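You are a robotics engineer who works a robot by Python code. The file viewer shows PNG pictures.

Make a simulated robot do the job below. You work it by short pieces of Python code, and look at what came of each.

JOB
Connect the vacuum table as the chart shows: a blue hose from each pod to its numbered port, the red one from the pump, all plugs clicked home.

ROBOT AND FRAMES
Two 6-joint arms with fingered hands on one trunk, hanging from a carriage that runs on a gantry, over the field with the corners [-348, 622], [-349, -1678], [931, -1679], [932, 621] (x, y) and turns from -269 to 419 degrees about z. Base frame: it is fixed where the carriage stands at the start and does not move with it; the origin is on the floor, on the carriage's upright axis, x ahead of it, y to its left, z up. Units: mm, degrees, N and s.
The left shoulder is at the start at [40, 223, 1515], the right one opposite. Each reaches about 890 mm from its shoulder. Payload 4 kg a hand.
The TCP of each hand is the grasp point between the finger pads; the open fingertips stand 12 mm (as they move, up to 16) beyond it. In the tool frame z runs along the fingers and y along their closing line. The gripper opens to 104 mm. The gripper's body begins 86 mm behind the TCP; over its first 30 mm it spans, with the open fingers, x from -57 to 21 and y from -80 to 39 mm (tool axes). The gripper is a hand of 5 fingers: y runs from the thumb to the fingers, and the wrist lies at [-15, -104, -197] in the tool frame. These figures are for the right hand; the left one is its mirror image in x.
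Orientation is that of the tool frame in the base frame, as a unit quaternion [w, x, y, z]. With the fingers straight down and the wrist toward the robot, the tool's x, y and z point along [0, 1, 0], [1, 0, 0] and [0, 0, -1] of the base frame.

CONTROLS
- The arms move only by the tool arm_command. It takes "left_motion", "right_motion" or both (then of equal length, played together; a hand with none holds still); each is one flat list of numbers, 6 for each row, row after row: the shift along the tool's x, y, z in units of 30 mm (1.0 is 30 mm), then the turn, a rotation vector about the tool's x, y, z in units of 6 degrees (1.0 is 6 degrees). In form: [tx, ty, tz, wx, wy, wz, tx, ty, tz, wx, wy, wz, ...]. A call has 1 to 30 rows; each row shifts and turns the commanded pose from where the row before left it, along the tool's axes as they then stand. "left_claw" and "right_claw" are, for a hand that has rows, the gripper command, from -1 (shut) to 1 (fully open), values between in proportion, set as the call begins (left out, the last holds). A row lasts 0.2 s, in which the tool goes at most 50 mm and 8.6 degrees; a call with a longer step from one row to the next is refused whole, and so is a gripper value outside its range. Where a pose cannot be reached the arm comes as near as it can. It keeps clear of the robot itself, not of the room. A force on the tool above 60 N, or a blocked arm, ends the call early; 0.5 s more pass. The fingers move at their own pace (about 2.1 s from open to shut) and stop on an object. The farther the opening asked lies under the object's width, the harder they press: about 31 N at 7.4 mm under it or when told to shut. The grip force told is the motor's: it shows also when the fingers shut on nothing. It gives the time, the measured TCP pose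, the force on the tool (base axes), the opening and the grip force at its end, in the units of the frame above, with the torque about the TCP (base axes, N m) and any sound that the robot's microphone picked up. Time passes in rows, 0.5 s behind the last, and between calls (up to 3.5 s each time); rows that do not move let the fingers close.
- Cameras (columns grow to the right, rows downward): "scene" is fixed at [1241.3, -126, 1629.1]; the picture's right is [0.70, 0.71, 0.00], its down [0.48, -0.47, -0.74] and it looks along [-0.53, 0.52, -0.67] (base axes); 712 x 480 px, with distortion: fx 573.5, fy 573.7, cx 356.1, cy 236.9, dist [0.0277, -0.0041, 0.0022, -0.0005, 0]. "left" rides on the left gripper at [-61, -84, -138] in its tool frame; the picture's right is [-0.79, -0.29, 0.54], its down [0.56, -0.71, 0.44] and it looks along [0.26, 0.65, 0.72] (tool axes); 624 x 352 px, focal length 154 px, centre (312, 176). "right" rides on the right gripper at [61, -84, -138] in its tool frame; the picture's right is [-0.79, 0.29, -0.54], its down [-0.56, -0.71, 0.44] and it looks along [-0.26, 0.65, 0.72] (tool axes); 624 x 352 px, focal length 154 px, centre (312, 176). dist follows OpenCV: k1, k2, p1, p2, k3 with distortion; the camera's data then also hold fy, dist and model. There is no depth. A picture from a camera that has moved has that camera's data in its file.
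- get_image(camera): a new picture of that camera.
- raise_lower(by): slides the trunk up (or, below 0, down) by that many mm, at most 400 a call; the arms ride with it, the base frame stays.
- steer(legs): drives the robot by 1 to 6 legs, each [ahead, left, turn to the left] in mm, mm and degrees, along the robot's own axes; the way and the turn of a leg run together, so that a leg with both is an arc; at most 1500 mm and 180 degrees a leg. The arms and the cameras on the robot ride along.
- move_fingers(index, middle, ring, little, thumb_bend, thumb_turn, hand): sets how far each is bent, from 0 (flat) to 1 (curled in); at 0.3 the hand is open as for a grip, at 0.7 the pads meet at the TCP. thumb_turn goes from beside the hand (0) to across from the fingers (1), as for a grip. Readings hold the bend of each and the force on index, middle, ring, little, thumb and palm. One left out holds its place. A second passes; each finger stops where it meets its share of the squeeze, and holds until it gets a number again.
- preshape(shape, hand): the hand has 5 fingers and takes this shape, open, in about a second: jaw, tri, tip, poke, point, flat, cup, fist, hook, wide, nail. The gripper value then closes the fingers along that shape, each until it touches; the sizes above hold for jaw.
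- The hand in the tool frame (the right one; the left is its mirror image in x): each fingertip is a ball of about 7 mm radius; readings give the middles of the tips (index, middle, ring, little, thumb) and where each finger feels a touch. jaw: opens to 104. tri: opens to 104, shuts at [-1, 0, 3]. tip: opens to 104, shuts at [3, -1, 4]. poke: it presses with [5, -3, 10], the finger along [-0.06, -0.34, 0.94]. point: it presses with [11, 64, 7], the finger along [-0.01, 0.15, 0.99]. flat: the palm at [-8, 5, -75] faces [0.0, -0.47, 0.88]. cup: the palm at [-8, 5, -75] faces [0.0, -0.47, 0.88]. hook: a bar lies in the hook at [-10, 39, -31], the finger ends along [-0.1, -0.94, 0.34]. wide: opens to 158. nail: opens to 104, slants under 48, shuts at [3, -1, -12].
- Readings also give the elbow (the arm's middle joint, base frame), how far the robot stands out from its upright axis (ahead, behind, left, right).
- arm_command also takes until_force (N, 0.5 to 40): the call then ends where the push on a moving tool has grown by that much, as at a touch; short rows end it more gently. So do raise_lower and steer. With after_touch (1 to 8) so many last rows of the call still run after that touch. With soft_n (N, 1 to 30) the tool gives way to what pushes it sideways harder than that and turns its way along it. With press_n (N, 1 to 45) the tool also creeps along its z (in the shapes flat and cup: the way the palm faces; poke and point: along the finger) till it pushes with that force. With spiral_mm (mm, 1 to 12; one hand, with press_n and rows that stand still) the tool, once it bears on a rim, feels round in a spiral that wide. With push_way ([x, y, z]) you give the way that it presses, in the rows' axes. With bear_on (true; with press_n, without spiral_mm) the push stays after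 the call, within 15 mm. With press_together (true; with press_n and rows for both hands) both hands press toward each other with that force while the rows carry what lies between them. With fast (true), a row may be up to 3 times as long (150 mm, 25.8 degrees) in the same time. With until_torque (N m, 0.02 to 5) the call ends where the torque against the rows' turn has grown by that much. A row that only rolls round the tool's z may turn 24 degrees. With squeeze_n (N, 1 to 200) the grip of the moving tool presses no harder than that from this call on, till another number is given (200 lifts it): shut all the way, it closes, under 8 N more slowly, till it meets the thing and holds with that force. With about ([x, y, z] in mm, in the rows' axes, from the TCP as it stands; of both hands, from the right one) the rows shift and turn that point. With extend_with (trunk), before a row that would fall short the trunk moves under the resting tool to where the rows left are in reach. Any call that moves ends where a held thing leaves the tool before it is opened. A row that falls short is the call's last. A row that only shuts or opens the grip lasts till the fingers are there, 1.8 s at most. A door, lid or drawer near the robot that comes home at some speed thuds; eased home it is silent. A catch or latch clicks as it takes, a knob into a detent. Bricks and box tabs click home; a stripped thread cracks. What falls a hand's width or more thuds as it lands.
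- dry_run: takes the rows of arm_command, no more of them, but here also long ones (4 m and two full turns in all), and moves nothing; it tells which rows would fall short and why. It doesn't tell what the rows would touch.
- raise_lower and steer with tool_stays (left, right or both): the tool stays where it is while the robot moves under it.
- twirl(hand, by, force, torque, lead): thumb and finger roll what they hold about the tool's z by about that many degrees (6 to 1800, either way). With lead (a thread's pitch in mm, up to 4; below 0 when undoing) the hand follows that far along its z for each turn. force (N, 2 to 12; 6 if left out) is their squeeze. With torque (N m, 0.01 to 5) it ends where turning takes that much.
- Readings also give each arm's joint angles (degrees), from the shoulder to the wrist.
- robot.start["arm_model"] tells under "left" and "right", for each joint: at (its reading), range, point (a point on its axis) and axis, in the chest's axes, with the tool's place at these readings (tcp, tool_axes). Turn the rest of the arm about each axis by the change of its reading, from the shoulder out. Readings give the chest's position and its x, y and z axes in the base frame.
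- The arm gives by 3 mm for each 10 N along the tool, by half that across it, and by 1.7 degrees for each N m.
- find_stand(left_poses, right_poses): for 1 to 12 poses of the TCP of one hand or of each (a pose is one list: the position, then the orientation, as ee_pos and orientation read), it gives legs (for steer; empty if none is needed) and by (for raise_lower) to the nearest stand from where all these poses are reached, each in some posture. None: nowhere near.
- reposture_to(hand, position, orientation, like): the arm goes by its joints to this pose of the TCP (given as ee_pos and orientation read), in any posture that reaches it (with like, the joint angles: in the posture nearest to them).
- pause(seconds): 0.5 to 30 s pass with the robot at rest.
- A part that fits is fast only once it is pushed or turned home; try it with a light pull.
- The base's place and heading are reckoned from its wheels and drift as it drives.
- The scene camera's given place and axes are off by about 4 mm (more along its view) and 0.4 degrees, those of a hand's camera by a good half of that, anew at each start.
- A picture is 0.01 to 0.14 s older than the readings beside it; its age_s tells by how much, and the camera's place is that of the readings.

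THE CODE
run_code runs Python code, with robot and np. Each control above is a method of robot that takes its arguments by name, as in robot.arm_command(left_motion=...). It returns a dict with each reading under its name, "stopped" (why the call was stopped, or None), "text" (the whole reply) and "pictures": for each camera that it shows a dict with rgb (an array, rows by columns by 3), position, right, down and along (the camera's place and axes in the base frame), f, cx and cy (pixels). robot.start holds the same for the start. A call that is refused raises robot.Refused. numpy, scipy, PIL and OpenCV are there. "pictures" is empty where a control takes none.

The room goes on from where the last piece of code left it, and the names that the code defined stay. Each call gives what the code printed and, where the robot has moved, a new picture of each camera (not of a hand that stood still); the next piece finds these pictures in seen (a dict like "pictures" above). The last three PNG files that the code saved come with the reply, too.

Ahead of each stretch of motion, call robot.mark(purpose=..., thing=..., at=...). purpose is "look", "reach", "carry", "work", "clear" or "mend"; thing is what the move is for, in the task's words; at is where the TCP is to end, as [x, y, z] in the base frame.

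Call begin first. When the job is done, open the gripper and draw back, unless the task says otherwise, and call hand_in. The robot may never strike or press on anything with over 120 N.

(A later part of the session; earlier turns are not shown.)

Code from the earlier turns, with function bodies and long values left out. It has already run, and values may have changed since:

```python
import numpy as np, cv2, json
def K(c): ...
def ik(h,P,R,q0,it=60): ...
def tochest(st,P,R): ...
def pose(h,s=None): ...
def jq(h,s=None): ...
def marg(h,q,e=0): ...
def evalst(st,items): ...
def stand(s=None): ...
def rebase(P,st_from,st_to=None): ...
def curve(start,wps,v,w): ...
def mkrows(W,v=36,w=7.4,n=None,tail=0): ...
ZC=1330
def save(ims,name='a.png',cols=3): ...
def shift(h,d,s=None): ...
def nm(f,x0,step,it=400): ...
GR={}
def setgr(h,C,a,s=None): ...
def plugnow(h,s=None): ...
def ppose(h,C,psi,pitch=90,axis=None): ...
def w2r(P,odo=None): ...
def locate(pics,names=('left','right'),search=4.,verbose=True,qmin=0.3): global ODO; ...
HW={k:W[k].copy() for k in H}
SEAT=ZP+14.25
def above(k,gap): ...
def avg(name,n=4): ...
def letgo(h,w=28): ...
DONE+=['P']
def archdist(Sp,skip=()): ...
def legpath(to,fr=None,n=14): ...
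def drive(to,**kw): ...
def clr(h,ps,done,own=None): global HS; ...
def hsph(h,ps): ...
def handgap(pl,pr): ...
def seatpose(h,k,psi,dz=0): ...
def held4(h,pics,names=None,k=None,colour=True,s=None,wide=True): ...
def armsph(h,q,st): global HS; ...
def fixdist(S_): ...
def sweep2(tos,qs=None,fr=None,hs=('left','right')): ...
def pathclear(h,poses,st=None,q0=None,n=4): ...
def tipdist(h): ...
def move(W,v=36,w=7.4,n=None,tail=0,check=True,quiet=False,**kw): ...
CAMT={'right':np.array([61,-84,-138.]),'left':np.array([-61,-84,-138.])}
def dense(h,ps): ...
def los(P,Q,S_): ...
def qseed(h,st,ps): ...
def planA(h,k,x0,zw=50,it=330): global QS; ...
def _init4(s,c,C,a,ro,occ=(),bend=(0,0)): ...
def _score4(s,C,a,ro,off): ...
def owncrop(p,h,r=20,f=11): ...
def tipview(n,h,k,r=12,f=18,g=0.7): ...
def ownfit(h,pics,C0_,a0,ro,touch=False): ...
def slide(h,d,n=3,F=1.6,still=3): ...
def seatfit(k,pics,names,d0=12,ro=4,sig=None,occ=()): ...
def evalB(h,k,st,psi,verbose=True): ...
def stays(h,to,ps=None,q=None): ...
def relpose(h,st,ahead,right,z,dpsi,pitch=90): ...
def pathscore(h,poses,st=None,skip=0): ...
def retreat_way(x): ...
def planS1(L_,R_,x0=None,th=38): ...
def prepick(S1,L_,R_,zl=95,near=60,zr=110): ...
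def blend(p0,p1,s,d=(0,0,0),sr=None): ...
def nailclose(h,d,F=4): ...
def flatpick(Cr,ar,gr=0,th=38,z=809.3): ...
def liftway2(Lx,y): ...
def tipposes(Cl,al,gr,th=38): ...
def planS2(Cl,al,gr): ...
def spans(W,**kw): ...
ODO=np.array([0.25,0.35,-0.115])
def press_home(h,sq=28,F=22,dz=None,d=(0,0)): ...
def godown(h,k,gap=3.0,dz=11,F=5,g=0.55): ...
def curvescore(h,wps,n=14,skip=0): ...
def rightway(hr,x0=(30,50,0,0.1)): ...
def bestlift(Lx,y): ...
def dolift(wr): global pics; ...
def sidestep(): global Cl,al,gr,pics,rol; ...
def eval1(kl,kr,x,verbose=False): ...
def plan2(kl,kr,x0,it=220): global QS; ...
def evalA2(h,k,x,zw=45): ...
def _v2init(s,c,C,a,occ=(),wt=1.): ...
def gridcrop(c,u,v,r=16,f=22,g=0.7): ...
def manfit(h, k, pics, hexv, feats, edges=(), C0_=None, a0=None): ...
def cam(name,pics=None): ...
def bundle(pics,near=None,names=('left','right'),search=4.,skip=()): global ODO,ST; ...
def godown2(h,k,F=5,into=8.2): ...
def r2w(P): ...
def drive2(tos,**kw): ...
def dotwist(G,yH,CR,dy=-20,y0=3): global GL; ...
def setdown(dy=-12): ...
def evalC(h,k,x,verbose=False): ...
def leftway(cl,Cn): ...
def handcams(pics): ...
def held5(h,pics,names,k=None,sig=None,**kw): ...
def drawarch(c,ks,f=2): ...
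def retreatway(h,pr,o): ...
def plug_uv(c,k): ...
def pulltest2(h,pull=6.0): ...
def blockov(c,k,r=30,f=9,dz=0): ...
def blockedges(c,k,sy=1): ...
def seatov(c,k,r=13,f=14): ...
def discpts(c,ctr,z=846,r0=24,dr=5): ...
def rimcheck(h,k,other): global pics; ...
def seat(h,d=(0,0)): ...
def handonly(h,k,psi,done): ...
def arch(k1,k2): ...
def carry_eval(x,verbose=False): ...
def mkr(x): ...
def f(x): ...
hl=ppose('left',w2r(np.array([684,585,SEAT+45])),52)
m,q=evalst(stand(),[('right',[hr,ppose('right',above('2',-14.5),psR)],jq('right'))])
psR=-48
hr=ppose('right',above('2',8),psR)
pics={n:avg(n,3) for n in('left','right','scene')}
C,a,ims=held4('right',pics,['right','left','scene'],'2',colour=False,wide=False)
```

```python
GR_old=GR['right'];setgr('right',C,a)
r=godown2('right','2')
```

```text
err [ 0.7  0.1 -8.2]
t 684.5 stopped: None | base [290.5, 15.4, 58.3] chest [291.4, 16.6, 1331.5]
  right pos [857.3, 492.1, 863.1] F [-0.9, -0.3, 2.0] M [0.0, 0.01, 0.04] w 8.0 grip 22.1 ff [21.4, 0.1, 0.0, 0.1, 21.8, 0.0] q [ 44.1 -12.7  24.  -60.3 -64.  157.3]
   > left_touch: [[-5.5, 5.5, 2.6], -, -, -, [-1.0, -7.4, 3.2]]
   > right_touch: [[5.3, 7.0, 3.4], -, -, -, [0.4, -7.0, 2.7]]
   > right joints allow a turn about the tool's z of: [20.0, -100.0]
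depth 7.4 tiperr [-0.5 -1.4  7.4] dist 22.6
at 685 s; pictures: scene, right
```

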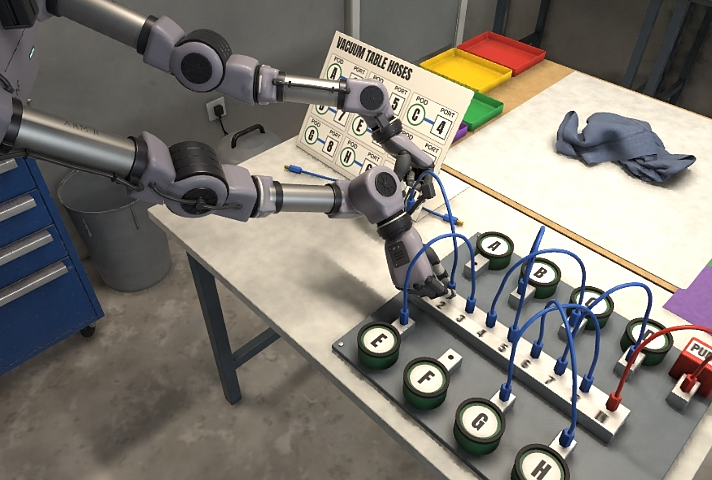

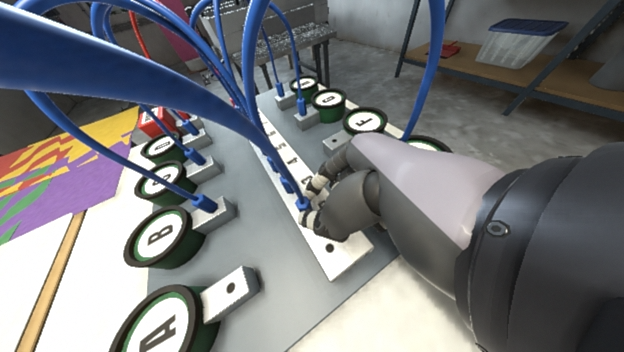

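```python
ok=seat('right')
```

```text
t 686.8 stopped: None | base [290.5, 15.4, 58.3] chest [291.9, 16.7, 1331.6]
  right pos [858.9, 494.7, 855.7] F [-5.7, -6.3, 22.9] M [0.11, 0.07, -0.08] w 8.2 grip 28.2 ff [30.2, 0.0, 0.1, 0.1, 31.5, 0.0] q [ 46.5 -12.5  17.4 -62.2 -61.9 161.8]
   > left_touch: [[-5.6, 4.0, 2.5], -, -, -, [-0.5, -9.5, 2.5]]
   > right_touch: [[5.2, 6.7, 3.4], -, -, -, [-1.8, -6.0, 2.7]]
   > right joints allow a turn about the tool's z of: [10.0, -100.0]
   > heard: snap
right tips [6.2 9.5 3.7] [-3.  -9.6  1.8] bend [0.68, 1.0, 1.0, 1.0, 0.66, 1.0] ff [30.2, 0.0, 0.1, 0.1, 31.5, 0.0] w 8.2 grip 28.2 ['right_touch: [[5.2, 6.7, 3.4], -, -, -, [-1.8, -6.0, 2.7]]']
depth 14.7
pull 15.4 mm: F [1.0, 5.0, -5.7] depth 14.7 -> 12.3 w 7.4 []
at 688 s; pictures: scene, right
```

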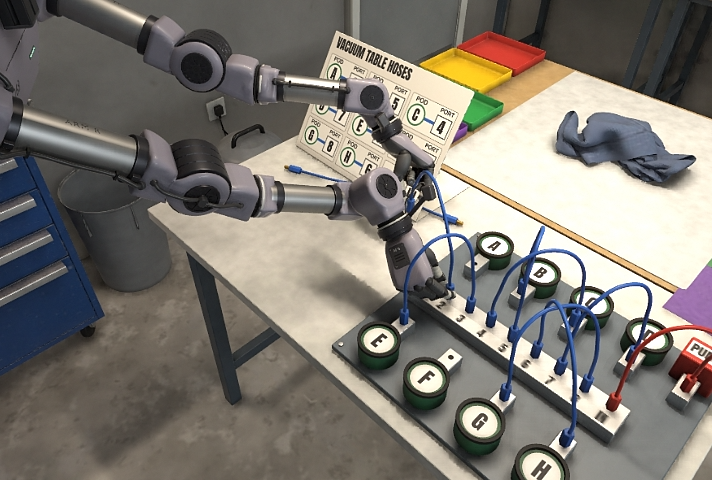

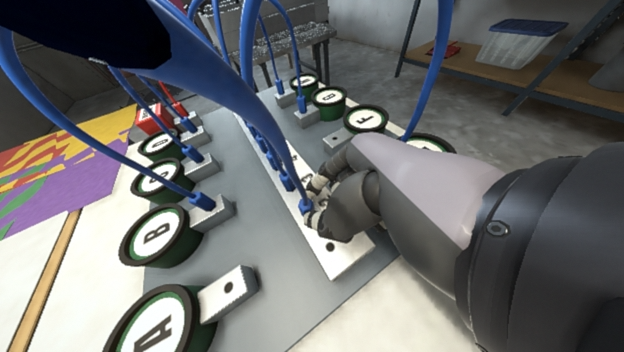

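```python
DONE.append('2')
QS={'left':[45,-14,45,19,-55,15]}
r=nm(lambda x:evalC('left','A',x)+0.005*np.hypot(x[0]-450,x[1]-30),[480,60,52,42],[25,25,5,8],200);evalC('left','A',r.x,True);xB=r.x
for x in([480,60,52,42],[470,50,55,45],[480,40,58,48],[500,30,60,45]): evalC('left','A',x,True)
P,R=pose('right');print('cam',P+R@CAMT['right'],'wrist',P+R@[-15,-104,-197]);print(R)
```

```text
[450.  30.  54.  57.] marg 8.4 clear 6 arches 79 chart 99 [ 49. -13.  33.  18. -49.  18.]
[480  60  52  42] marg 11.0 clear 8 arches 71 chart 74 [ 42.  -9.  47.  27. -65.   3.]
[470  50  55  45] marg 9.8 clear 8 arches 73 chart 79 [ 49. -11.  33.  26. -57.   3.]
[480  40  58  48] marg 7.9 clear 8 arches 75 chart 84 [ 52. -13.  26.  26. -53.   3.]
[500  30  60  45] marg -147.7 clear 8 arches 80 chart 81 [ 59. -12.  15.  31. -51.  -5.]
cam [ 785.   510.8 1013.8] wrist [ 700.   461.6 1012.9]
[[ 0.6  0.7  0.4]
 [ 0.4 -0.7  0.5]
 [ 0.6 -0.1 -0.8]]
at 688 s; pictures: none, as the robot has not moved
```

```python
xB=[466,44,55,50];evalC('left','A',xB,True)
SB=(*w2r(np.array([xB[0],xB[1],0]))[:2],xB[2],ZC);st0=stand()
hlB=ppose('left',above('A',22),xB[3]);hl=rebase(hlB,SB);print(hl[0],curvescore('left',[hl],6))
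ql=pathclear('left',[pose('left'),hl]);sweep2(SB,{'left':ql},hs=('left',))
phA=seatpose('left','A',xB[3],22);DL=dense('left',phA);TA=HW['A']+[0,0,6];AL=armsph('left',ql,SB)
ARC=np.vstack([np.c_[arch('E','3'),np.full(25,3.)]])
def park_eval(x,verbose=False):
    pr=relpose('right',SB,x[0],x[1],x[2],x[3],x[4]);m,q=evalst(SB,[('right',[pr],[30,-10,60,0,-80,30])])
    Ss=[armsph('right',q[0],s) for s in legpath(SB,st0,5)];ar=min(map(archdist,Ss));fx=min(map(fixdist,Ss));A_=Ss[-1]
    gap=(np.linalg.norm(A_[:,None,:3]-AL[None,:,:3],axis=2)-A_[:,3:]-AL[None,:,3]).min()
    cp=pr[0]+pr[1]@CAMT['right'];v=los(TA,cp,np.vstack([DL,dense('right',pr)[:-8]]));d=pr[1].T@(TA-cp)
    u=np.array([d@[-0.79,0.29,-0.54],d@[-0.56,-0.71,0.44]])/(d@[-0.26,0.65,0.72])*154+[312,176]
    if verbose: print(np.round(x),'marg %.1f arch %.0f fix %.0f gap %.0f view %.0f dist %.0f'%(m,ar,fx,gap,v,np.linalg.norm(d)),u,np.round(q[0]),pr[0])
    return -min(m,6)+0.2*max(0,45-ar)+0.2*max(0,35-fx)+0.2*max(0,60-gap)+0.3*max(0,8-v)+0.02*np.linalg.norm(d)+0.05*max(0,abs(u[1]-176)-140)+0.05*max(0,u[0]-300)+0.02*abs(x[3]+30)
r=nm(park_eval,[470,110,920,-15,85],[25,25,10,12,6],250);park_eval(r.x,True);xp=r.x
```

```text
[466  44  55  50] marg 8.6 clear 8 arches 76 chart 88 [ 47. -12.  36.  23. -55.   9.]
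[624.3 600.2 896.3] (np.float64(6.819050850667908), np.float64(231.64609542951604), np.float64(69.51355911783969), np.float64(38.42068370791855), array([6.8, 7.4, 7.9, 8.5, 9.2, 9.6]))
 path left margin 6.4 arches [222, 236, 249, 263, 277] fixed [76, 75, 73, 71, 69] chart 38
 sweep left chart 35 arches [277, 262, 248, 233, 219, 205, 189, 173, 157, 140] min 76 fixed 39
[469. 187. 890. -33.  88.] marg 6.7 arch 48 fix 36 gap 246 view 22 dist 398 [183.9 161.7] [ -8.  -6. 118.   5. -67.  47.] [895.3 314.4 892.5]
at 688 s; pictures: none, as the robot has not moved
```

```python
hlB=ppose('left',above('A',24)+[0,-24,0],xB[3]);hl=rebase(hlB,SB);print(hl[0],curvescore('left',[hl],6))
ql=pathclear('left',[pose('left'),hl]);sweep2(SB,{'left':ql},hs=('left',))
pr=rebase(relpose('right',SB,465,180,900,-30,88),SB);park_eval([465,180,900,-30,88],True)
o=pose('right')[1]@np.array([0,0,-1.]);o[2]=0;o/=np.linalg.norm(o);print(o)
wr=retreatway('right',pr,o);print([np.round(w[0]) for w in wr],curvescore('right',wr))
cvr=curve(pose('right'),wr,36,7.4)[0];cvl=curve(pose('left'),[hl],36,7.4)[0]
print([int(handgap(cvl(t),cvr(t))) for t in np.linspace(0,1,9)])
print([np.round(cvr(t)[0]+cvr(t)[1]@CAMT['right']).tolist() for t in np.linspace(0,0.6,7)])
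```

```text
[625.9 576.3 898.3] (np.float64(5.300855681774827), np.float64(229.7013827609307), np.float64(71.5135801145957), np.float64(51.93901698115719), array([6.4, 6.6, 6.8, 6.4, 5.9, 5.3]))
 path left margin 5.3 arches [222, 233, 244, 255, 267] fixed [76, 75, 74, 72, 71] chart 50
 sweep left chart 57 arches [267, 252, 237, 222, 207, 192, 178, 164, 151, 137] min 71 fixed 51
[465 180 900 -30  88] marg 6.7 arch 47 fix 46 gap 246 view 21 dist 404 [197.5 156.2] [ -7.  -6. 120.   7. -70.  44.] [887.4 315.3 902.1]
[-0.6 -0.8  0. ]
[24.  -0.8 23.5  0.5  1.4] (np.float64(1.5409662960795174), np.float64(-3.0769728340604026), np.float64(9.653027471439781), np.float64(222.35766122411667))
[array([852., 484., 872.]), array([824., 430., 897.]), array([692., 315., 903.])] (np.float64(1.5409662960795174), np.float64(-3.0769728340604026), np.float64(9.653027471439781), np.float64(222.35766122411667), array([5.5, 2.8, 1.9, 1.6, 1.5, 1.7, 2.5, 3.5, 4.3, 5.1, 5.7, 6.2, 6.5, 6.7]))
[75, 97, 134, 171, 189, 198, 205, 219, 228]
[[785.0, 511.0, 1014.0], [774.0, 488.0, 1034.0], [767.0, 466.0, 1042.0], [763.0, 446.0, 1048.0], [760.0, 426.0, 1051.0], [755.0, 403.0, 1054.0], [746.0, 377.0, 1056.0]]
at 688 s; pictures: none, as the robot has not moved
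```

```python
p0=pose('right')
mk=lambda x:[shift('right',[-10+x[8],-8,15]),blend(p0,pr,0.3,x[:3],np.clip(x[3],0,1)),blend(p0,pr,0.65,x[4:7],np.clip(x[7],0,1)),pr]
x0=np.array([-15,15,20,0.3,-15,15,10,0.7,0])
def f(x):
    m,ar,fx,ch,ms=curvescore('right',mk(x),16,skip=1);return -min(m,1.5)+0.2*max(0,24-ar)+0.1*max(0,24-fx)+0.1*np.sum(((x-x0)/[15,15,12,0.15,20,20,12,0.2,2])**2)
r=nm(f,x0,[10,10,8,0.1,10,10,8,0.1,1],160);wr=mk(r.x);print(np.round(r.x,2),[np.round(w[0]) for w in wr],curvescore('right',wr,24,skip=1))
cvr=curve(pose('right'),wr,36,7.4)[0]
print([int(handgap(cvl(t),cvr(t))) for t in np.linspace(0,1,9)])
print([np.round(cvr(t)[0]+cvr(t)[1]@CAMT['right']).tolist() for t in np.linspace(0,0.6,7)])
qr=pathclear('right',[pose('right')]+wr);sweep2(SB,{'right':qr},hs=('right',))
```

```text
[-15.5  54.4  13.4   0.6 -25.7   4.8  -8.2   0.9  -3.8] [array([844., 485., 873.]), array([792., 494., 885.]), array([724., 382., 879.]), array([692., 315., 903.])] (np.float64(0.46865330788046755), np.float64(22.30777468875182), np.float64(2.8472750451715267), np.float64(201.41806597826863), array([6.2, 4.2, 2.6, 1.5, 1. , 0.7, 0.5, 0.5, 0.5, 0.7, 0.8, 1. , 1.1, 1. , 0.5, 0.5, 1.2, 2. , 3.2, 4.5, 4.8, 5.3, 5.9, 6.7]))
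[75, 83, 107, 130, 128, 130, 159, 195, 228]
[[785.0, 511.0, 1014.0], [762.0, 497.0, 1032.0], [750.0, 487.0, 1036.0], [744.0, 478.0, 1039.0], [739.0, 470.0, 1041.0], [734.0, 461.0, 1042.0], [724.0, 445.0, 1041.0]]
 path right margin 0.2 arches [22, 25, 27, 27, 27, 24, 22, 24, 25, 18, 27, 38, 51, 61, 73, 87, 102] fixed [3, 2, 1, 1, 3, 1, 8, 18, 27, 33, 35, 41, 45, 54, 64, 71, 77] chart 202
 sweep right chart 328 arches [102, 89, 78, 67, 58, 52, 48, 44, 44, 45] min 44 fixed 46
at 688 s; pictures: none, as the robot has not moved
```

```python
q=jq('right');st=stand()
for t in np.linspace(0,1,15):
    P,R=cvr(t);q,e=ik('right',*tochest(st,P,R),q);S=armsph('right',q,st)
    print(np.round(P),np.round(q),'%.1f'%marg('right',q,e),int(archdist(S)),int(fixdist(S)))
print([(j['range']) for j in robot.start['arm_model']['right']['joints']] if 'joints' in robot.start['arm_model']['right'] else robot.start['arm_model']['right'].keys())
```

```text
[858. 493. 858.] [ 45. -13.  21. -61. -63. 159.] 4.4 22 3
[840. 485. 875.] [ 37. -14.  38. -59. -67. 148.] 4.7 27 2
[830. 486. 878.] [ 33. -15.  47. -58. -64. 139.] 2.1 27 4
[823. 488. 881.] [ 30. -15.  53. -55. -61. 130.] 0.9 25 7
[817. 490. 882.] [ 28. -15.  58. -51. -58. 121.] 0.5 24 10
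[812. 491. 884.] [ 26. -14.  62. -46. -55. 112.] 0.5 23 15
[806. 493. 885.] [ 25. -14.  65. -40. -53. 102.] 0.7 24 19
[799. 494. 885.] [ 24. -13.  69. -33. -52.  92.] 1.0 25 23
[788. 492. 885.] [ 22. -13.  72. -26. -52.  82.] 1.0 25 30
[772. 472. 883.] [ 18. -12.  80. -19. -54.  72.] 0.3 22 33
[753. 439. 881.] [ 12. -11.  90. -12. -57.  61.] 1.3 29 36
[734. 402. 879.] [  6.  -9.  99.  -4. -61.  53.] 3.0 43 42
[718. 372. 880.] [  1.  -8. 105.   2. -64.  48.] 4.7 57 49
[704. 343. 889.] [ -3.  -7. 112.   4. -67.  45.] 5.4 78 63
[692. 315. 903.] [ -7.  -6. 120.   7. -70.  44.] 6.7 102 77
dict_keys(['at', 'range', 'point', 'axis', 'slides', 'tcp', 'tool_axes'])
at 688 s; pictures: none, as the robot has not moved
```

```python
res=[]
for x0 in(np.array([-12,5,15,0.05,-15,0,5,0.35,-3]),np.array([-15,25,15,0.3,-20,0,0,0.7,-3])):
    def f(x):
        m,ar,fx,ch,ms=curvescore('right',mk(x),18,skip=2);return -min(m,1.5)+0.2*max(0,22-ar)+0.1*max(0,12-fx)+0.05*np.sum(((x-x0)/[15,15,12,0.15,20,20,12,0.2,2])**2)
    r=nm(f,x0,[10,10,8,0.1,10,10,8,0.1,1],200);w=mk(r.x);res.append(w);print(np.round(r.x,2),[np.round(w_[0]) for w_ in w],curvescore('right',w,24,skip=2))
```

```text
[-15.7  27.5  -7.8   0.5 -47.6 -33.  -10.6   0.9 -11.3] [array([837., 485., 873.]), array([792., 467., 864.]), array([702., 345., 877.]), array([692., 315., 903.])] (np.float64(-1.6565113624568895), np.float64(20.48801693210848), np.float64(8.53466942941294), np.float64(211.88502422452248), array([ 6.2,  4. ,  2.2,  0.9,  0.3, -0.1, -0.4, -0.6, -0.7, -0.8, -0.9, -1. , -1.4, -1.4, -1.5, -1.6, -1.7, -1.5, -1.1, -0.4,  0.8,  2.4,  4.3,  6.7]))
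[-23.9  48.1 -16.4   0.6 -22.3  -6.7  -7.8   0.9  -4.3] [array([843., 485., 873.]), array([784., 488., 855.]), array([727., 371., 879.]), array([692., 315., 903.])] (np.float64(0.27015747474170837), np.float64(22.93532734953537), np.float64(3.1279860762594076), np.float64(191.98337662691625), array([6.2, 4.2, 2.6, 1.4, 0.9, 0.6, 0.4, 0.3, 0.4, 0.5, 0.6, 0.8, 0.9, 0.8, 0.3, 0.4, 0.8, 1.4, 2.2, 3.1, 3.9, 4.8, 5.7, 6.7]))
at 688 s; pictures: none, as the robot has not moved
```

```python
x0=np.array([-10,52,13.4,0.6,-20,4.8,-6,0.9,-3.8])
def f(x):
    m,ar,fx,ch,ms=curvescore('right',mk(x),20,skip=2);return -min(m,1.1)+0.15*max(0,19-ar)+0.1*max(0,8-fx)+0.05*np.sum(((x-x0)/[15,15,12,0.15,20,20,12,0.2,2])**2)
r=nm(f,x0,[6,6,6,0.06,8,8,8,0.06,1],160);wr=mk(r.x);print(np.round(r.x,2),[np.round(w_[0]) for w_ in wr],curvescore('right',wr,24,skip=2))
rows=mkrows({'right':wr,'left':[hl]},26,7,None,0);print(len(rows['right_motion'])//6,robot.dry_run(**rows)['text'][:300])
```

```text
[ -5.1  66.1  29.2   0.7 -38.8   5.3  -7.4   1.   -4. ] [array([844., 485., 873.]), array([803., 506., 901.]), array([711., 383., 880.]), array([692., 315., 903.])] (np.float64(1.1256928413736986), np.float64(20.12131655481199), np.float64(5.774699662143069), np.float64(205.18367246991733), array([6. , 4. , 2.6, 1.6, 1.2, 1.1, 1.2, 1.4, 1.7, 2.1, 2.5, 3. , 3.3, 3.1, 2.3, 1.3, 1.2, 1.4, 2. , 3.1, 4. , 4.5, 5.3, 6.7]))
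18 every row is in reach
left fingertips at the last pose, as now bent (base frame): [[637.0, 578.0, 899.0], [596.0, 604.0, 940.0], [580.0, 613.0, 938.0], [565.0, 620.0, 932.0], [619.0, 564.0, 900.0]]
right fingertips at the last pose, as now bent (base frame): [[696.0, 324.0, 904.0], [716.0, 277.0, 94
at 688 s; pictures: scene
```

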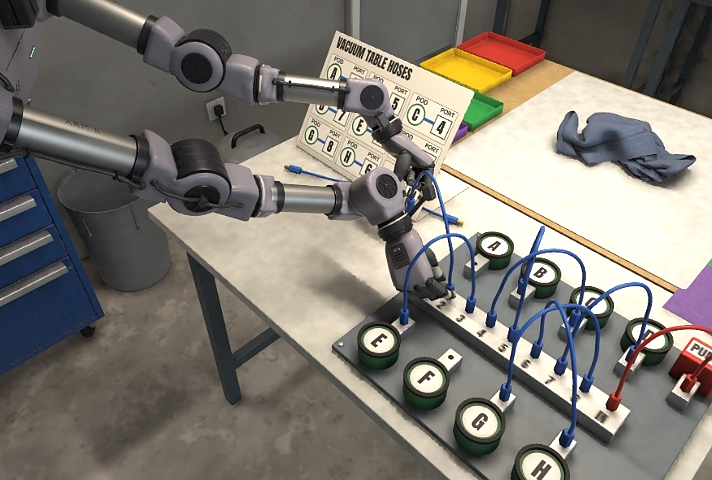

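```python
def tipgap(h,w,k,half=19.5):
    cv=curve(pose(h),w,36,7.4)[0];s=1 if h=='right' else -1;out=[];H_=(plugnow(h)[0])[:2]
    T=np.array([[s*6.2,half,4],[s*8,half+12,-18],[-s*3,-half,2],[-s*5,-half-8,-22]])
    for t in np.linspace(0,0.3,13):
        P,R=cv(t);X=P+T@R.T;out.append(np.round(np.linalg.norm(X[:,:2]-H_,axis=1)-7.5-np.where(X[:,2]<876,7.5,3.2)))
    print(np.array(out).T)
tipgap('right',wr,'2')
mk=lambda x:[shift('right',[-13+x[8],-11,15]),blend(p0,pr,0.3,x[:3],np.clip(x[3],0,1)),blend(p0,pr,0.65,x[4:7],np.clip(x[7],0,1)),pr]
x1=r.x.copy();x1[8]=0
w2=mk(x1);print(curvescore('right',w2,24,skip=2));tipgap('right',w2,'2')
```

```text
[[ 6.  7.  8.  7. 11. 10. 10.  9.  9.  8.  8.  9.  9.]
 [22. 30. 32. 31. 29. 28. 26. 24. 22. 20. 17. 15. 12.]
 [ 5. 12. 18. 27. 30. 33. 36. 39. 41. 43. 45. 47. 49.]
 [19. 33. 39. 43. 46. 49. 52. 54. 56. 57. 58. 59. 60.]]
(np.float64(1.163896640577926), np.float64(20.205465893695873), np.float64(7.094948368820436), np.float64(205.13578444033894), array([5.9, 3.9, 2.5, 1.6, 1.3, 1.2, 1.2, 1.5, 1.8, 2.1, 2.6, 3. , 3.3, 3.1, 2.3, 1.3, 1.2, 1.4, 2. , 3.1, 4. , 4.5, 5.3, 6.7]))
[[ 6.  9. 11. 10. 13. 12. 11. 10.  9.  9.  8.  8.  9.]
 [22. 32. 35. 34. 32. 30. 29. 26. 24. 21. 19. 16. 13.]
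 [ 5. 11. 17. 25. 29. 32. 35. 38. 40. 42. 44. 46. 48.]
 [19. 32. 38. 42. 46. 49. 51. 53. 55. 56. 58. 59. 60.]]
at 688 s; pictures: none, as the robot has not moved
```

```python
def archpts(A,B,L=378,n=41):
    A=np.array(A,float);B=np.array(B,float);d=np.linalg.norm((B-A)[:2]);e=np.r_[(B-A)[:2]/d,0];t=np.linspace(0,np.pi,n)
    def mk_(hg): return np.array([A+(B-A)*(1-np.cos(x))/2-e*max(0,12-(d-106)*0.09)*np.sin(2*x)+[0,0,hg*np.sin(x)] for x in t])
    lo,hi=0,220
    for _ in range(18):
        m=(lo+hi)/2
        if np.linalg.norm(np.diff(mk_(m),axis=0),axis=1).sum()>L: hi=m
        else: lo=m
    return mk_(lo)
wr=w2;cvr=curve(pose('right'),wr,36,7.4)[0];cvl=curve(pose('left'),[hl],36,7.4)[0];out=[]
for t in np.linspace(0,1,21):
    pl=cvl(t);B=pl[0]+pl[1]@(GR['left'][0]-14*GR['left'][1]);Hs=archpts(w2r(HW['2'])+[0,0,29],B);S=hsph('right',cvr(t))
    D=np.linalg.norm(S[:,None,:3]-Hs[None],axis=2)-S[:,3:]-3;i,j=np.unravel_index(D.argmin(),D.shape);out.append((int(D.min()),int(i),int(j)))
print(out)
```

```text
[(2, 23, 17), (12, 0, 0), (9, 0, 1), (8, 0, 1), (6, 0, 2), (5, 0, 2), (4, 1, 3), (0, 1, 4), (-2, 1, 4), (-4, 2, 5), (-6, 2, 5), (-6, 3, 6), (3, 3, 6), (23, 3, 6), (49, 3, 6), (77, 3, 6), (105, 3, 6), (128, 3, 6), (148, 3, 7), (169, 3, 8), (189, 3, 9)]
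at 688 s; pictures: none, as the robot has not moved
```

```python
Hs0=archpts(w2r(HW['2'])+[0,0,29],plugnow('left')[0]+[-25,-5,14])
def hosegap(w,n=18):
    cv=curve(pose('right'),w,36,7.4)[0];o=[]
    for t in np.linspace(0.08,0.7,n):
        S=hsph('right',cv(t));o.append((np.linalg.norm(S[:,None,:3]-Hs0[None],axis=2)-S[:,3:]-3).min())
    return min(o)
mk=lambda x:[shift('right',[-13+x[8],-11,15]),blend(p0,pr,0.3,x[:3],np.clip(x[3],0,1)),blend(p0,pr,0.65,x[4:7],np.clip(x[7],0,1)),pr]
res=[]
for x0 in(np.array([-14,45,18,0.55,-25,4.8,-6,0.9,0]),np.array([-8,25,20,0.4,-25,0,0,0.8,0])):
    def f(x):
        w=mk(x);m,ar,fx,ch,ms=curvescore('right',w,18,skip=2);return -min(m,0.9)+0.15*max(0,15-ar)+0.15*max(0,10-hosegap(w,12))+0.1*max(0,8-fx)+0.03*np.sum(((x-x0)/[15,15,12,0.15,20,20,12,0.2,2])**2)
    r=nm(f,x0,[6,8,6,0.06,8,8,8,0.06,1],170);w=mk(r.x);res.append(w);print('%.2f'%r.fun,np.round(r.x,2),[np.round(w_[0]) for w_ in w],curvescore('right',w,24,skip=2),hosegap(w))
```

```text
-0.82 [ -6.3  47.7  18.4   0.6 -25.1   6.3 -10.6   0.9  -0.2] [array([845., 482., 873.]), array([802., 488., 890.]), array([725., 384., 877.]), array([692., 315., 903.])] (np.float64(0.8851626663595553), np.float64(14.849068902617873), np.float64(6.24328479307305), np.float64(212.72226359985223), array([6. , 4.1, 2.7, 1.7, 1.2, 1. , 0.9, 0.9, 1.1, 1.2, 1.5, 1.7, 1.9, 1.6, 1. , 1. , 1.2, 1.7, 2.5, 3.4, 3.9, 4.6, 5.5, 6.7])) 9.892096207108207
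-0.29 [ -8.2  43.5  -9.2   0.5 -23.4  -6.7  -8.4   0.9  -0.7] [array([844., 482., 873.]), array([800., 483., 862.]), array([726., 371., 879.]), array([692., 315., 903.])] (np.float64(0.8996346446646744), np.float64(15.430235183639049), np.float64(4.8304620503914375), np.float64(204.4449049415834), array([6. , 4.2, 2.8, 1.8, 1.4, 1.1, 1. , 1. , 1.1, 1.2, 1.2, 1.3, 1.2, 0.9, 1. , 1.6, 2.4, 3.3, 4.6, 5.9, 6.4, 6.4, 6.5, 6.7])) 11.127894125409082
at 688 s; pictures: none, as the robot has not moved
```

```python
wr=res[0]
robot.mark(purpose='clear',thing='blue hose plug in port 2',at=[float(x) for x in pr[0]])
letgo('right',23)
wr=[shift('right',[-13.2,-11,15])]+wr[1:]
r=move({'right':wr,'left':[hl]},v=24,w=6.5);print('dist L %.1f'%tipdist('left'))
sweep2(SB)
```

```text
open 23.0 690.4
Traceback (most recent call last):
  File "code386", line 5, in <module>
    r=move({'right':wr,'left':[hl]},v=24,w=6.5);print('dist L %.1f'%tipdist('left'))
  File "code176", line 5, in move
    if 'fall short' in t: raise RuntimeError(t[:500])
                          ^^^^^^^^^^^^^^^^^^^^^^^^^^^
RuntimeError: right hand would fall short: row 11, 12, 13, 14, 15, 16, 17, 18 (row 11: the arm would meet the robot's body; short by 17.0 mm and 3.0 degrees; another posture of the arm reaches the last pose; with extend_with the robot looks for a place from which the rows are in reach)
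left fingertips at the last pose, as now bent (base frame): [[637.0, 579.0, 899.0], [596.0, 605.0, 941.0], [580.0, 614.0, 938.0], [566.0, 620.0, 932.0], [619.0, 565.0, 900.0]]
right fingertips at the last pose, as now bent (bas
at 690 s; pictures: scene, right
```

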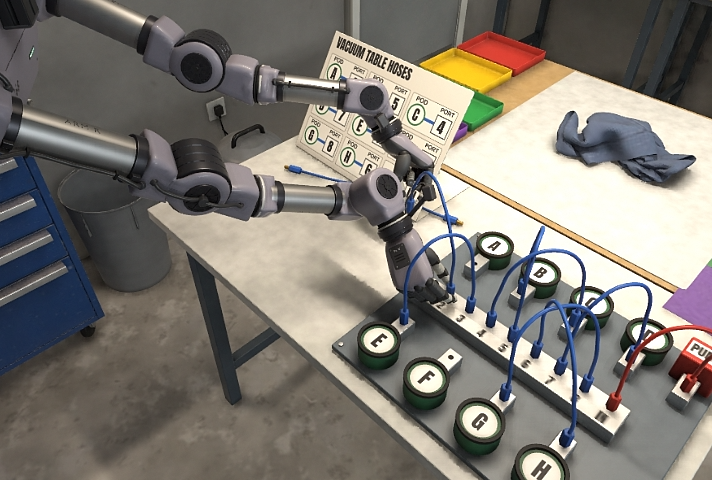

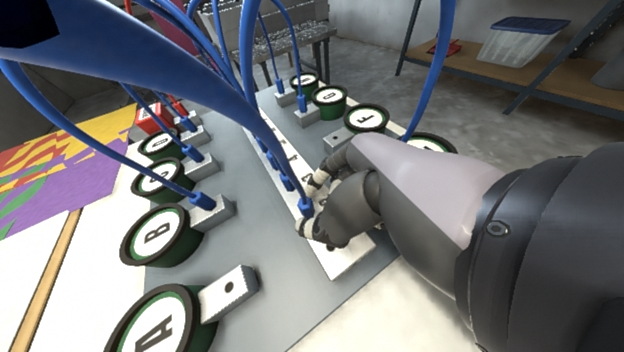

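```python
def trk(h,w,n=18):
    cv=curve(pose(h),w,36,7.4)[0];q=jq(h);st=stand()
    for t in np.linspace(0,1,n+1)[1:]:
        P,R=cv(t);q,e=ik(h,*tochest(st,P,R),q);S=armsph(h,q,st);print(np.round(P),np.round(q,1),'%.1f'%marg(h,q,e),int(archdist(S)),int(fixdist(S)))
trk('right',wr)
def dry(W,v=24,w=6.5):
    t=robot.dry_run(**mkrows(W,v,w,None,0))['text'];return t.split('\n')[0][:160]
print(dry({'right':wr}),'|',dry({'right':res[1]}))
```

```text
[844. 483. 873.] [ 38.4 -14.2  36.5 -59.  -67.4 150.4] 5.5 24 5
[837. 483. 877.] [ 34.6 -14.5  44.  -58.  -65.5 142.7] 3.2 23 5
[831. 484. 881.] [ 31.7 -14.7  49.8 -56.3 -63.3 135.5] 1.8 22 6
[827. 484. 883.] [ 29.5 -14.6  54.5 -53.8 -61.  128.3] 1.2 20 8
[823. 485. 886.] [ 27.7 -14.3  58.4 -50.6 -58.8 121.2] 1.0 18 10
[820. 486. 887.] [ 26.4 -13.9  61.8 -46.8 -56.8 113.9] 1.0 16 13
[816. 487. 889.] [ 25.2 -13.4  64.8 -42.3 -55.2 106.5] 1.2 15 15
[812. 487. 889.] [ 24.3 -12.9  67.5 -37.4 -54.   98.9] 1.4 15 19
[807. 488. 890.] [ 23.4 -12.3  70.1 -32.2 -53.2  91.3] 1.7 16 23
[799. 487. 890.] [ 22.5 -11.9  72.6 -27.1 -53.1  84. ] 1.9 17 27
[787. 476. 888.] [ 19.8 -11.8  77.5 -22.2 -53.9  76.7] 1.2 15 31
[770. 455. 884.] [ 15.6 -11.6  84.1 -17.1 -55.5  69.2] 0.9 18 33
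[753. 430. 880.] [ 10.7 -11.1  91.2 -11.9 -57.4  62. ] 1.4 31 37
[736. 403. 877.] [  6.1 -10.3  97.8  -6.6 -59.5  55.5] 2.2 42 41
[722. 380. 877.] [  2.4  -9.1 103.1  -1.7 -61.7  50.4] 3.4 53 46
[711. 359. 881.] [ -0.9  -8.4 108.2   1.1 -64.   47.5] 4.1 67 55
[701. 337. 891.] [ -4.   -7.4 113.8   3.9 -67.   45.1] 5.1 84 65
[692. 315. 903.] [ -6.9  -5.9 119.4   6.9 -70.2  43.5] 6.6 102 77
right hand would fall short: row 11, 12, 13, 14, 15, 16, 17, 18 (row 11: the arm would meet the robot's body; short by 17.0 mm and 3.0 degrees; another posture  | right hand would fall short: row 10, 11, 12, 13, 14, 15, 16, 17 (row 10: the arm would meet the robot's body; short by 15.0 mm and 4.0 degrees; another posture
at 690 s; pictures: scene
```

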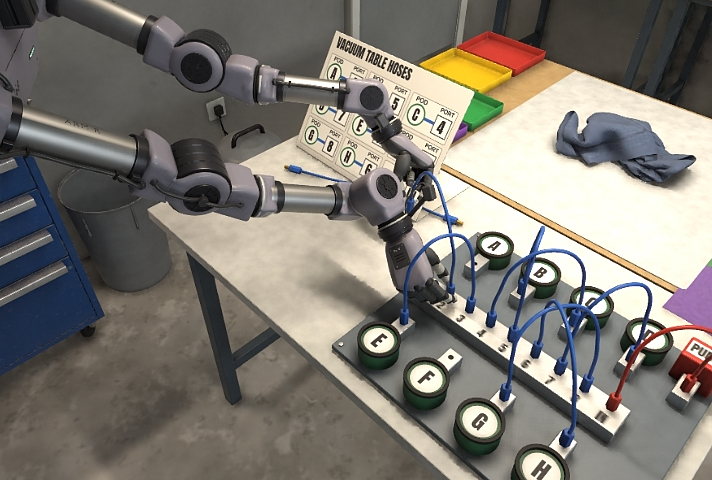

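```python
def q2lim(q1): return np.interp(q1,[5,15,20,25,32,40,45],[-10.8,-11.2,-11.8,-14.0,-16.5,-20.5,-22.5])
p0=pose('right')
mk=lambda x:[shift('right',[-13+x[8],-11,15]),blend(p0,pr,0.3,x[:3],np.clip(x[3],0,1)),blend(p0,pr,0.65,x[4:7],np.clip(x[7],0,1.3)),pr]
res=[]
for x0 in(np.array([-6,47,18,0.6,-20,6,0,1.0,0]),np.array([-6,45,45,0.62,-15,5,45,1.0,0])):
    def f(x):
        w=mk(x);m,ar,fx,ch,ms=curvescore('right',w,22,skip=2);return -min(m,0.8)+0.12*max(0,15-ar)+0.12*max(0,9-hosegap(w,12))+0.1*max(0,8-fx)+0.02*np.sum(((x-x0)/[15,15,15,0.15,20,20,15,0.2,2])**2)
    r=nm(f,x0,[6,8,10,0.06,8,8,10,0.08,1],200);w=mk(r.x);res.append(w);print('%.2f'%r.fun,np.round(r.x,2),[np.round(w_[0]) for w_ in w],curvescore('right',w,24,skip=2),hosegap(w),dry({'right':w}))
```

```text
-0.54 [ -5.1  47.6  17.2   0.6 -30.2  14.5   2.8   1.    0.4] [array([845., 483., 873.]), array([803., 488., 889.]), array([720., 392., 890.]), array([692., 315., 903.])] (np.float64(0.7911534151092301), np.float64(14.946430636394112), np.float64(5.287204098898853), np.float64(212.5788373391426), array([6.1, 4.1, 2.7, 1.7, 1.2, 0.9, 0.8, 0.8, 1. , 1.1, 1.3, 1.5, 1.5, 1.1, 0.9, 1. , 1.3, 2. , 3.1, 4.4, 4.1, 4.1, 4.3, 4.9])) 9.045843590933544 every row is in reach
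-0.42 [ -9.7  48.6  33.6   0.6 -25.4   9.1  57.6   1.    1.1] [array([846., 483., 873.]), array([798., 489., 905.]), array([724., 387., 945.]), array([692., 315., 903.])] (np.float64(0.4913655253575122), np.float64(14.976280390626965), np.float64(7.22423761222066), np.float64(216.61576119864174), array([6.2, 4.1, 2.6, 1.5, 1. , 0.6, 0.5, 0.5, 0.6, 0.8, 0.9, 1.1, 1.3, 1.1, 0.5, 0.5, 0.9, 1.7, 3. , 3.9, 3.7, 3.8, 4.2, 4.9])) 8.609466927035712 every row is in reach
at 690 s; pictures: scene
```

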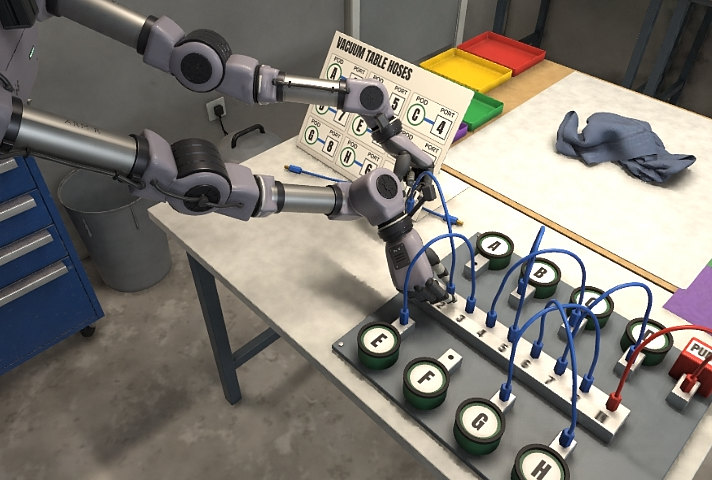

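```python
wr=res[0]
robot.mark(purpose='clear',thing='blue hose plug in port 2',at=[float(x) for x in pr[0]])
r=move({'right':wr,'left':[hl]},v=24,w=6.5);print('dist L %.1f'%tipdist('left'))
sweep2(SB)
```

```text
t 694.6 stopped: None | base [290.5, 15.4, 58.3] chest [291.7, 16.0, 1330.7]
  right pos [690.4, 312.6, 905.2] F [0.6, -0.1, 0.5] M [0.03, -0.01, 0.01] w 23.5 grip 0.1 ff [0.0, 0.0, 0.0, 0.1, 0.0, 0.0] q [ -7.1  -6.8 120.3   5.4 -71.1  43. ]
  left pos [627.3, 575.2, 899.4] F [0.4, 0.6, -0.7] M [0.02, 0.01, 0.02] w 8.9 grip 21.8 ff [20.7, 0.1, 0.1, 0.1, 20.7, 0.0] q [ 39.7 -15.1  56.   16.6 -67.3  14.4]
   > left_touch: [[-5.0, 4.4, 3.1], -, -, -, [-1.2, -8.8, 3.1]]
   > left joints allow a turn about the tool's z of: [40.0, -60.0]
   > right joints allow a turn about the tool's z of: [20.0, -170.0]
dist L 23.4
 sweep left chart 59 arches [265, 250, 235, 220, 205, 191, 176, 162, 149, 135] min 70 fixed 53
 sweep right chart 331 arches [105, 92, 81, 70, 61, 54, 51, 47, 46, 46] min 46 fixed 49
at 695 s; pictures: scene, right, left
```

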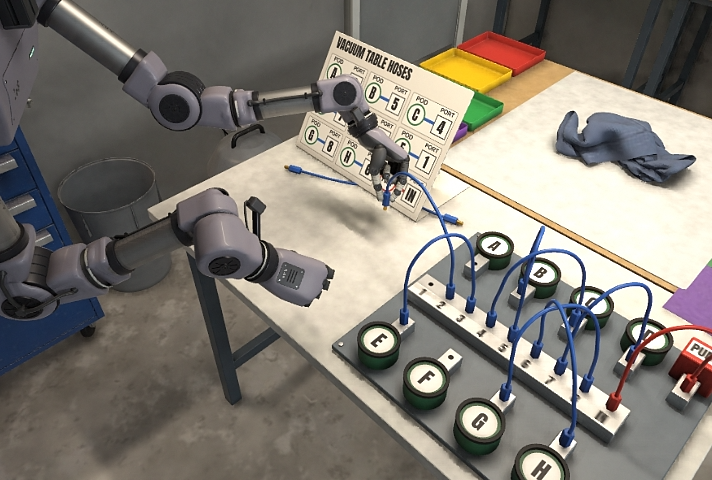

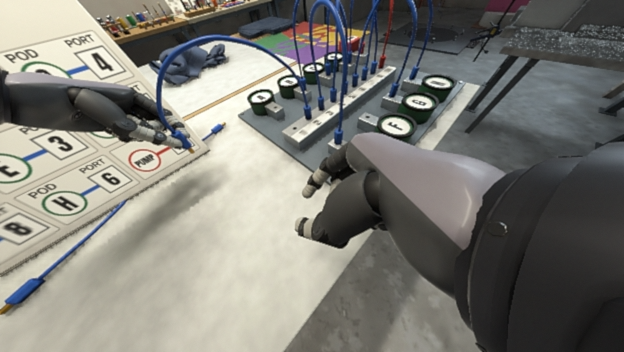

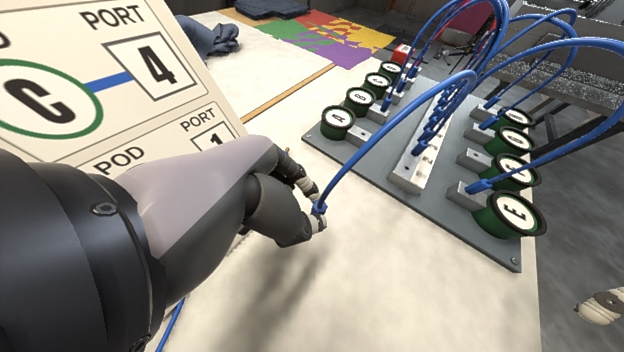

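```python
pics={n:avg(n,3) for n in('left','right','scene')}
bundle(pics,'1')
C,a,ims=held4('left',pics,['left','right','scene']);save(ims);print(GR['left'])
```

```text
left tcp corr [-0.3  0.6  0.5] rot [-0.01, 0.01, 0.02]
right tcp corr [-0.4 -0.7 -0.7] rot [-0.01, 0.0, 0.0]
ODO [-0.88, -0.53, -0.12] l1(-0.0,0.1) lA(0.4,0.2) lF(-0.7,-0.3) r1(0.0,0.1) rA(0.2,0.3) rF(-0.1,-0.2)
C [628.6 571.4 896. ] axis [  -7.    0. -100.] roll -45 bend [-0.2  1. ] offs [ 0.1  0.  -0.2 -0.3 -0.4  0.1] score 390
fit C [628.7 570.9 896.9] axis [  -8.   -3. -100.] roll -51 offs [ 0.2  0.  -0.1  0.  -0.3  0.1] score 529 | alts [(506, [-0.2, 0.3, -0.3]), (511, [0.1, 0.1, -0.1]), (480, [0.5, -0.4, -0.5]), (483, [0.1, 0.6, -0.5])]
  tool C [-1.5 -2.2  5.3] axis [61. 13. 78.] back 2.1 off [ 0.2  0.8 -0. ] tilt 5.1 
(array([-0.2, -0.6,  6.8]), array([0.6, 0.2, 0.8]))
at 695 s; pictures: a.png
```

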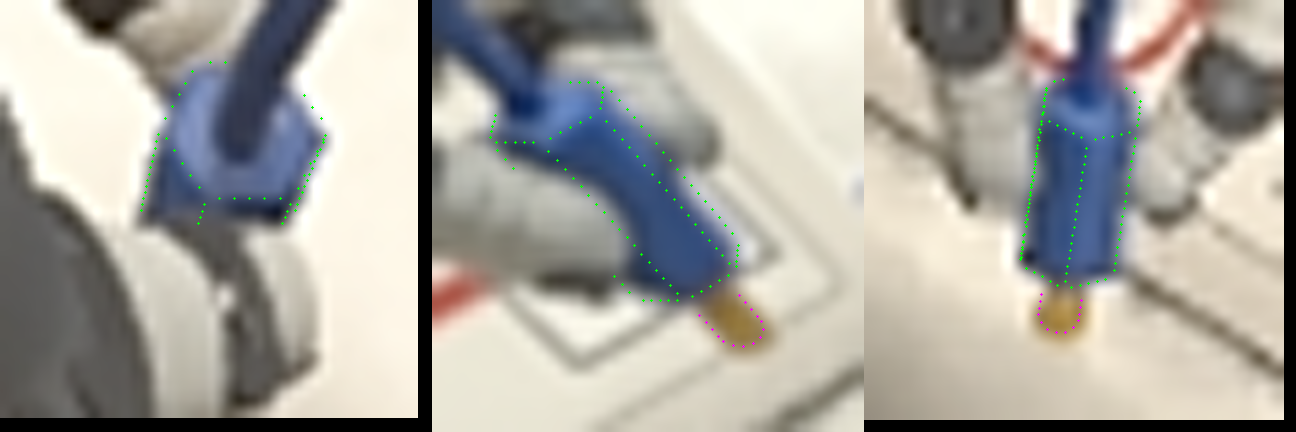

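```python
setgr('left',C,a)
robot.mark(purpose='carry',thing='blue hose, plug to pod A',at=[float(x) for x in ppose('left',above('A',8),50)[0]])
drive(SB)
pics={n:avg(n,3) for n in('left','right','scene')}
o=locate(pics,search=7)
o=bundle(pics,'A')
C,a,ims=held4('left',pics,['left','right','scene'],'A');save(ims)
```

```text
t 696.5 stopped: None | base [468.8, 41.7, 54.9] chest [466.4, 44.0, 1330.4]
   > left_touch: [[-4.6, 5.5, 3.2], -, -, -, [-0.9, -9.0, 3.2]]
[ 466.4   44.    54.9 1330.4]
ODO [0.65, -1.21, 0.03] l1(-0.3,0.2) lF(-0.7,-0.0) r1(0.3,-0.2) rF(0.8,0.2)
left tcp corr [-0.4  0.2 -0.2] rot [0.01, -0.01, 0.02]
right tcp corr [-0.4 -0.1 -0.5] rot [-0.01, 0.02, 0.0]
ODO [0.31, -1.33, 0.06] l1(0.0,0.1) lF(-0.2,-0.1) r1(-0.1,-0.0) rF(0.6,0.3)
  local right [-0.03, 0.03] 1
  local scene [0.03, -0.0] 1
C [838.9 575.8 896.5] axis [  -5.   -2. -100.] roll -60 bend [-3.2  1.9] offs [-0.1 -0.1  0.1 -0.  -0.1  0.1] score 471
fit C [838.9 576.  896. ] axis [  -4.   -6. -100.] roll -63 offs [ 0.1 -0.2 -0.   0.2 -0.2 -0.1] score 415 | alts [(418, [-0.4, 0.4, 0.6]), (420, [0.0, 0.1, -0.0]), (361, [-0.4, 0.4, 0.3]), (412, [-0.2, 0.4, 0.3])]
  tool C [-1.4 -1.3  5.7] axis [57. 14. 81.] back 2.7 off [-0.3  0.2  0. ] tilt 3.9 tip-hole [ -2.6 -26.   27.5]
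at 697 s; pictures: scene, right, left, a.png
```

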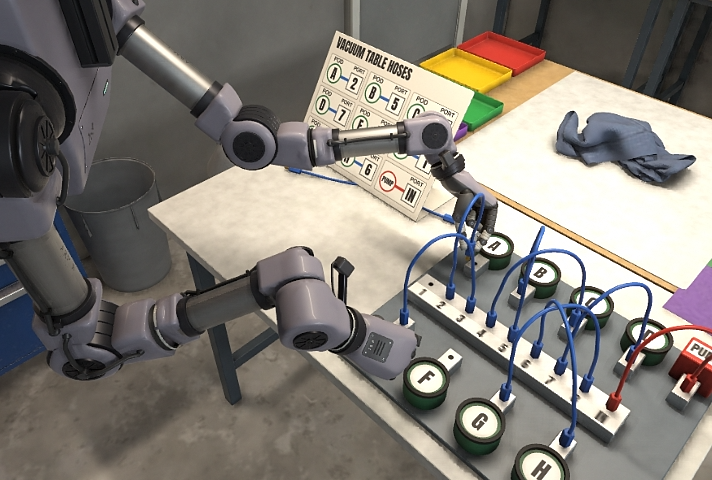

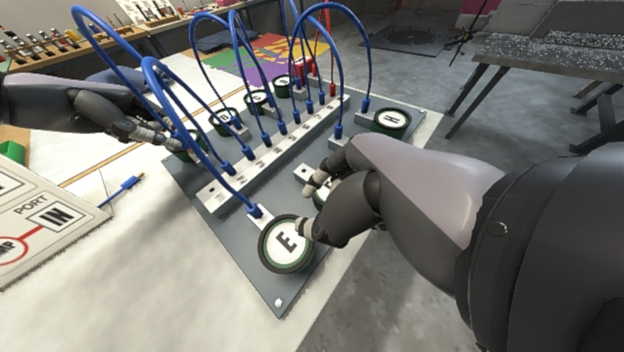

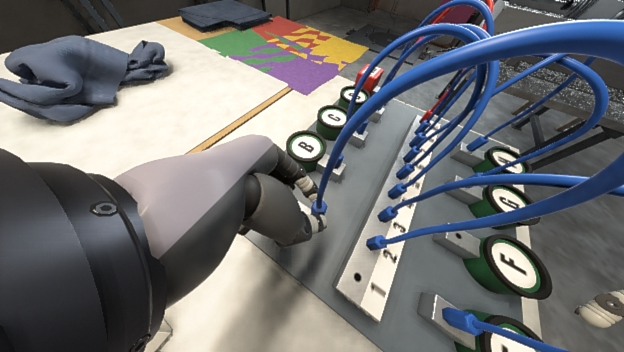

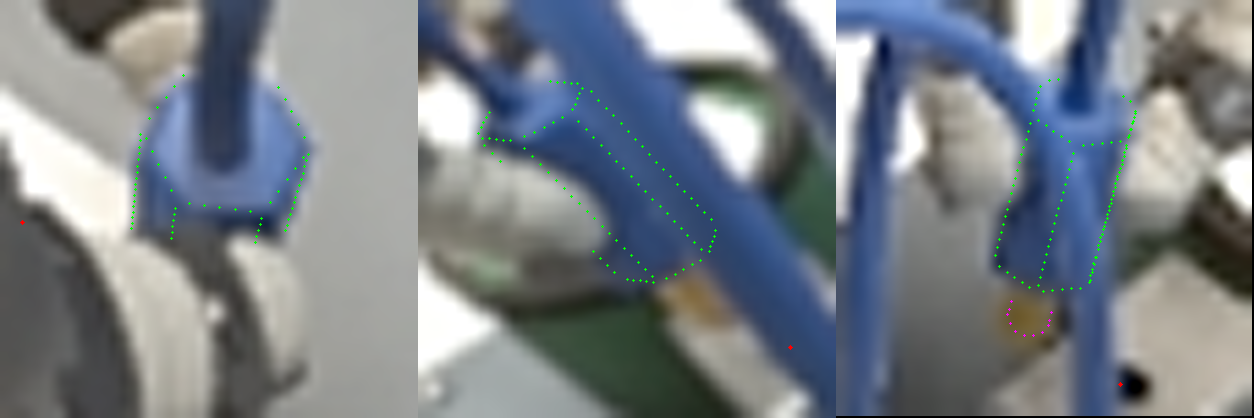

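```python
GR['left']=((np.array([-1.5,-2.2,5.3])+[-1.4,-1.3,5.7])/2,(lambda v:v/np.linalg.norm(v))(np.array([60,13.3,79.])))
psL=50;hl=ppose('left',above('A',8),psL);print(curvescore('left',[hl],5))
P,R=pose('right');cp=P+R@CAMT['right'];print(cp)
TA=w2r(HW['A'])+[0,0,5];DL=dense('left',hl)
E3=archpts(HW['E']+[0,0,29],HW['3']+[0,0,29],n=80);A2=archpts(HW['2']+[0,0,29],HW['A']+[0,0,51],n=80)
for d in([0,0,0],[-25,0,0],[-40,0,0],[-50,10,0],[-60,20,0],[-70,40,0],[-90,60,0]):
    c2=cp+d;print(d,'E3 %.0f A2 %.0f hand %.0f'%(los(TA,c2,np.c_[E3,np.full(80,3.)]),los(TA,c2,np.c_[A2,np.full(80,3.)][:-3]),los(TA,c2,DL)),np.round(curvescore('right',[shift('right',d)],4)[:3]),np.linalg.norm(c2-TA))
```

```text
(np.float64(6.038200691042055), np.float64(74.01843579844798), np.float64(25.724489795112937), np.float64(94.05083540063876), array([6. , 6.8, 7.6, 8.4, 9.2]))
[ 843.8  257.7 1063.3]
[0, 0, 0] E3 -1 A2 17 hand 20 [ 4. 72. 49.] 406.3486331121094
[-25, 0, 0] E3 13 A2 25 hand 20 [-2. 57. 48.] 406.91243211850326
[-40, 0, 0] E3 21 A2 30 hand 20 [-6. 51. 48.] 407.9863194776328
[-50, 10, 0] E3 28 A2 33 hand 19 [-9. 39. 47.] 400.6663397692102
[-60, 20, 0] E3 35 A2 37 hand 19 [-50.  30.  40.] 393.7184206602574
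[-70, 40, 0] E3 45 A2 41 hand 18 [-50.  19.  33.] 379.13341496273233
[-90, 60, 0] E3 61 A2 49 hand 17 [-50.  22.  30.] 367.5642858434504
at 697 s; pictures: none, as the robot has not moved
```

```python
from scipy.spatial.transform import Rotation as Rot
def mkv(x): return (P+x[:3],Rot.from_rotvec(np.radians(x[3:])).as_matrix()@R)
def f(x):
    p=mkv(x);c2=p[0]+p[1]@CAMT['right'];m,ar,fx,ch,_=curvescore('right',[p],3)
    v=min(los(TA,c2,np.c_[E3,np.full(80,3.)]),los(TA,c2,np.c_[A2,np.full(80,3.)][:-3]),los(TA,c2,DL))
    return -min(m,2.5)+0.3*max(0,14-v)+0.1*max(0,40-ar)+0.1*max(0,35-fx)+0.01*np.linalg.norm(x[:3])+0.02*np.linalg.norm(x[3:])+0.01*np.linalg.norm(c2-TA)
r=nm(f,[-15,10,0,0,-5,10],[10,10,10,5,5,6],200);hr=mkv(r.x);c2=hr[0]+hr[1]@CAMT['right'];print(np.round(r.x),curvescore('right',[hr],4),c2,los(TA,c2,np.c_[E3,np.full(80,3.)]))
```

```text
[-10.   2.  -2.   3. -13.  11.] (np.float64(2.500228741101038), np.float64(60.163687996487624), np.float64(45.40576362069487), np.float64(395.6445863056927), array([3.5, 3.1, 2.7, 2.5])) [ 812.5  241.6 1046.8] 14.047222334393133
at 697 s; pictures: none, as the robot has not moved
```

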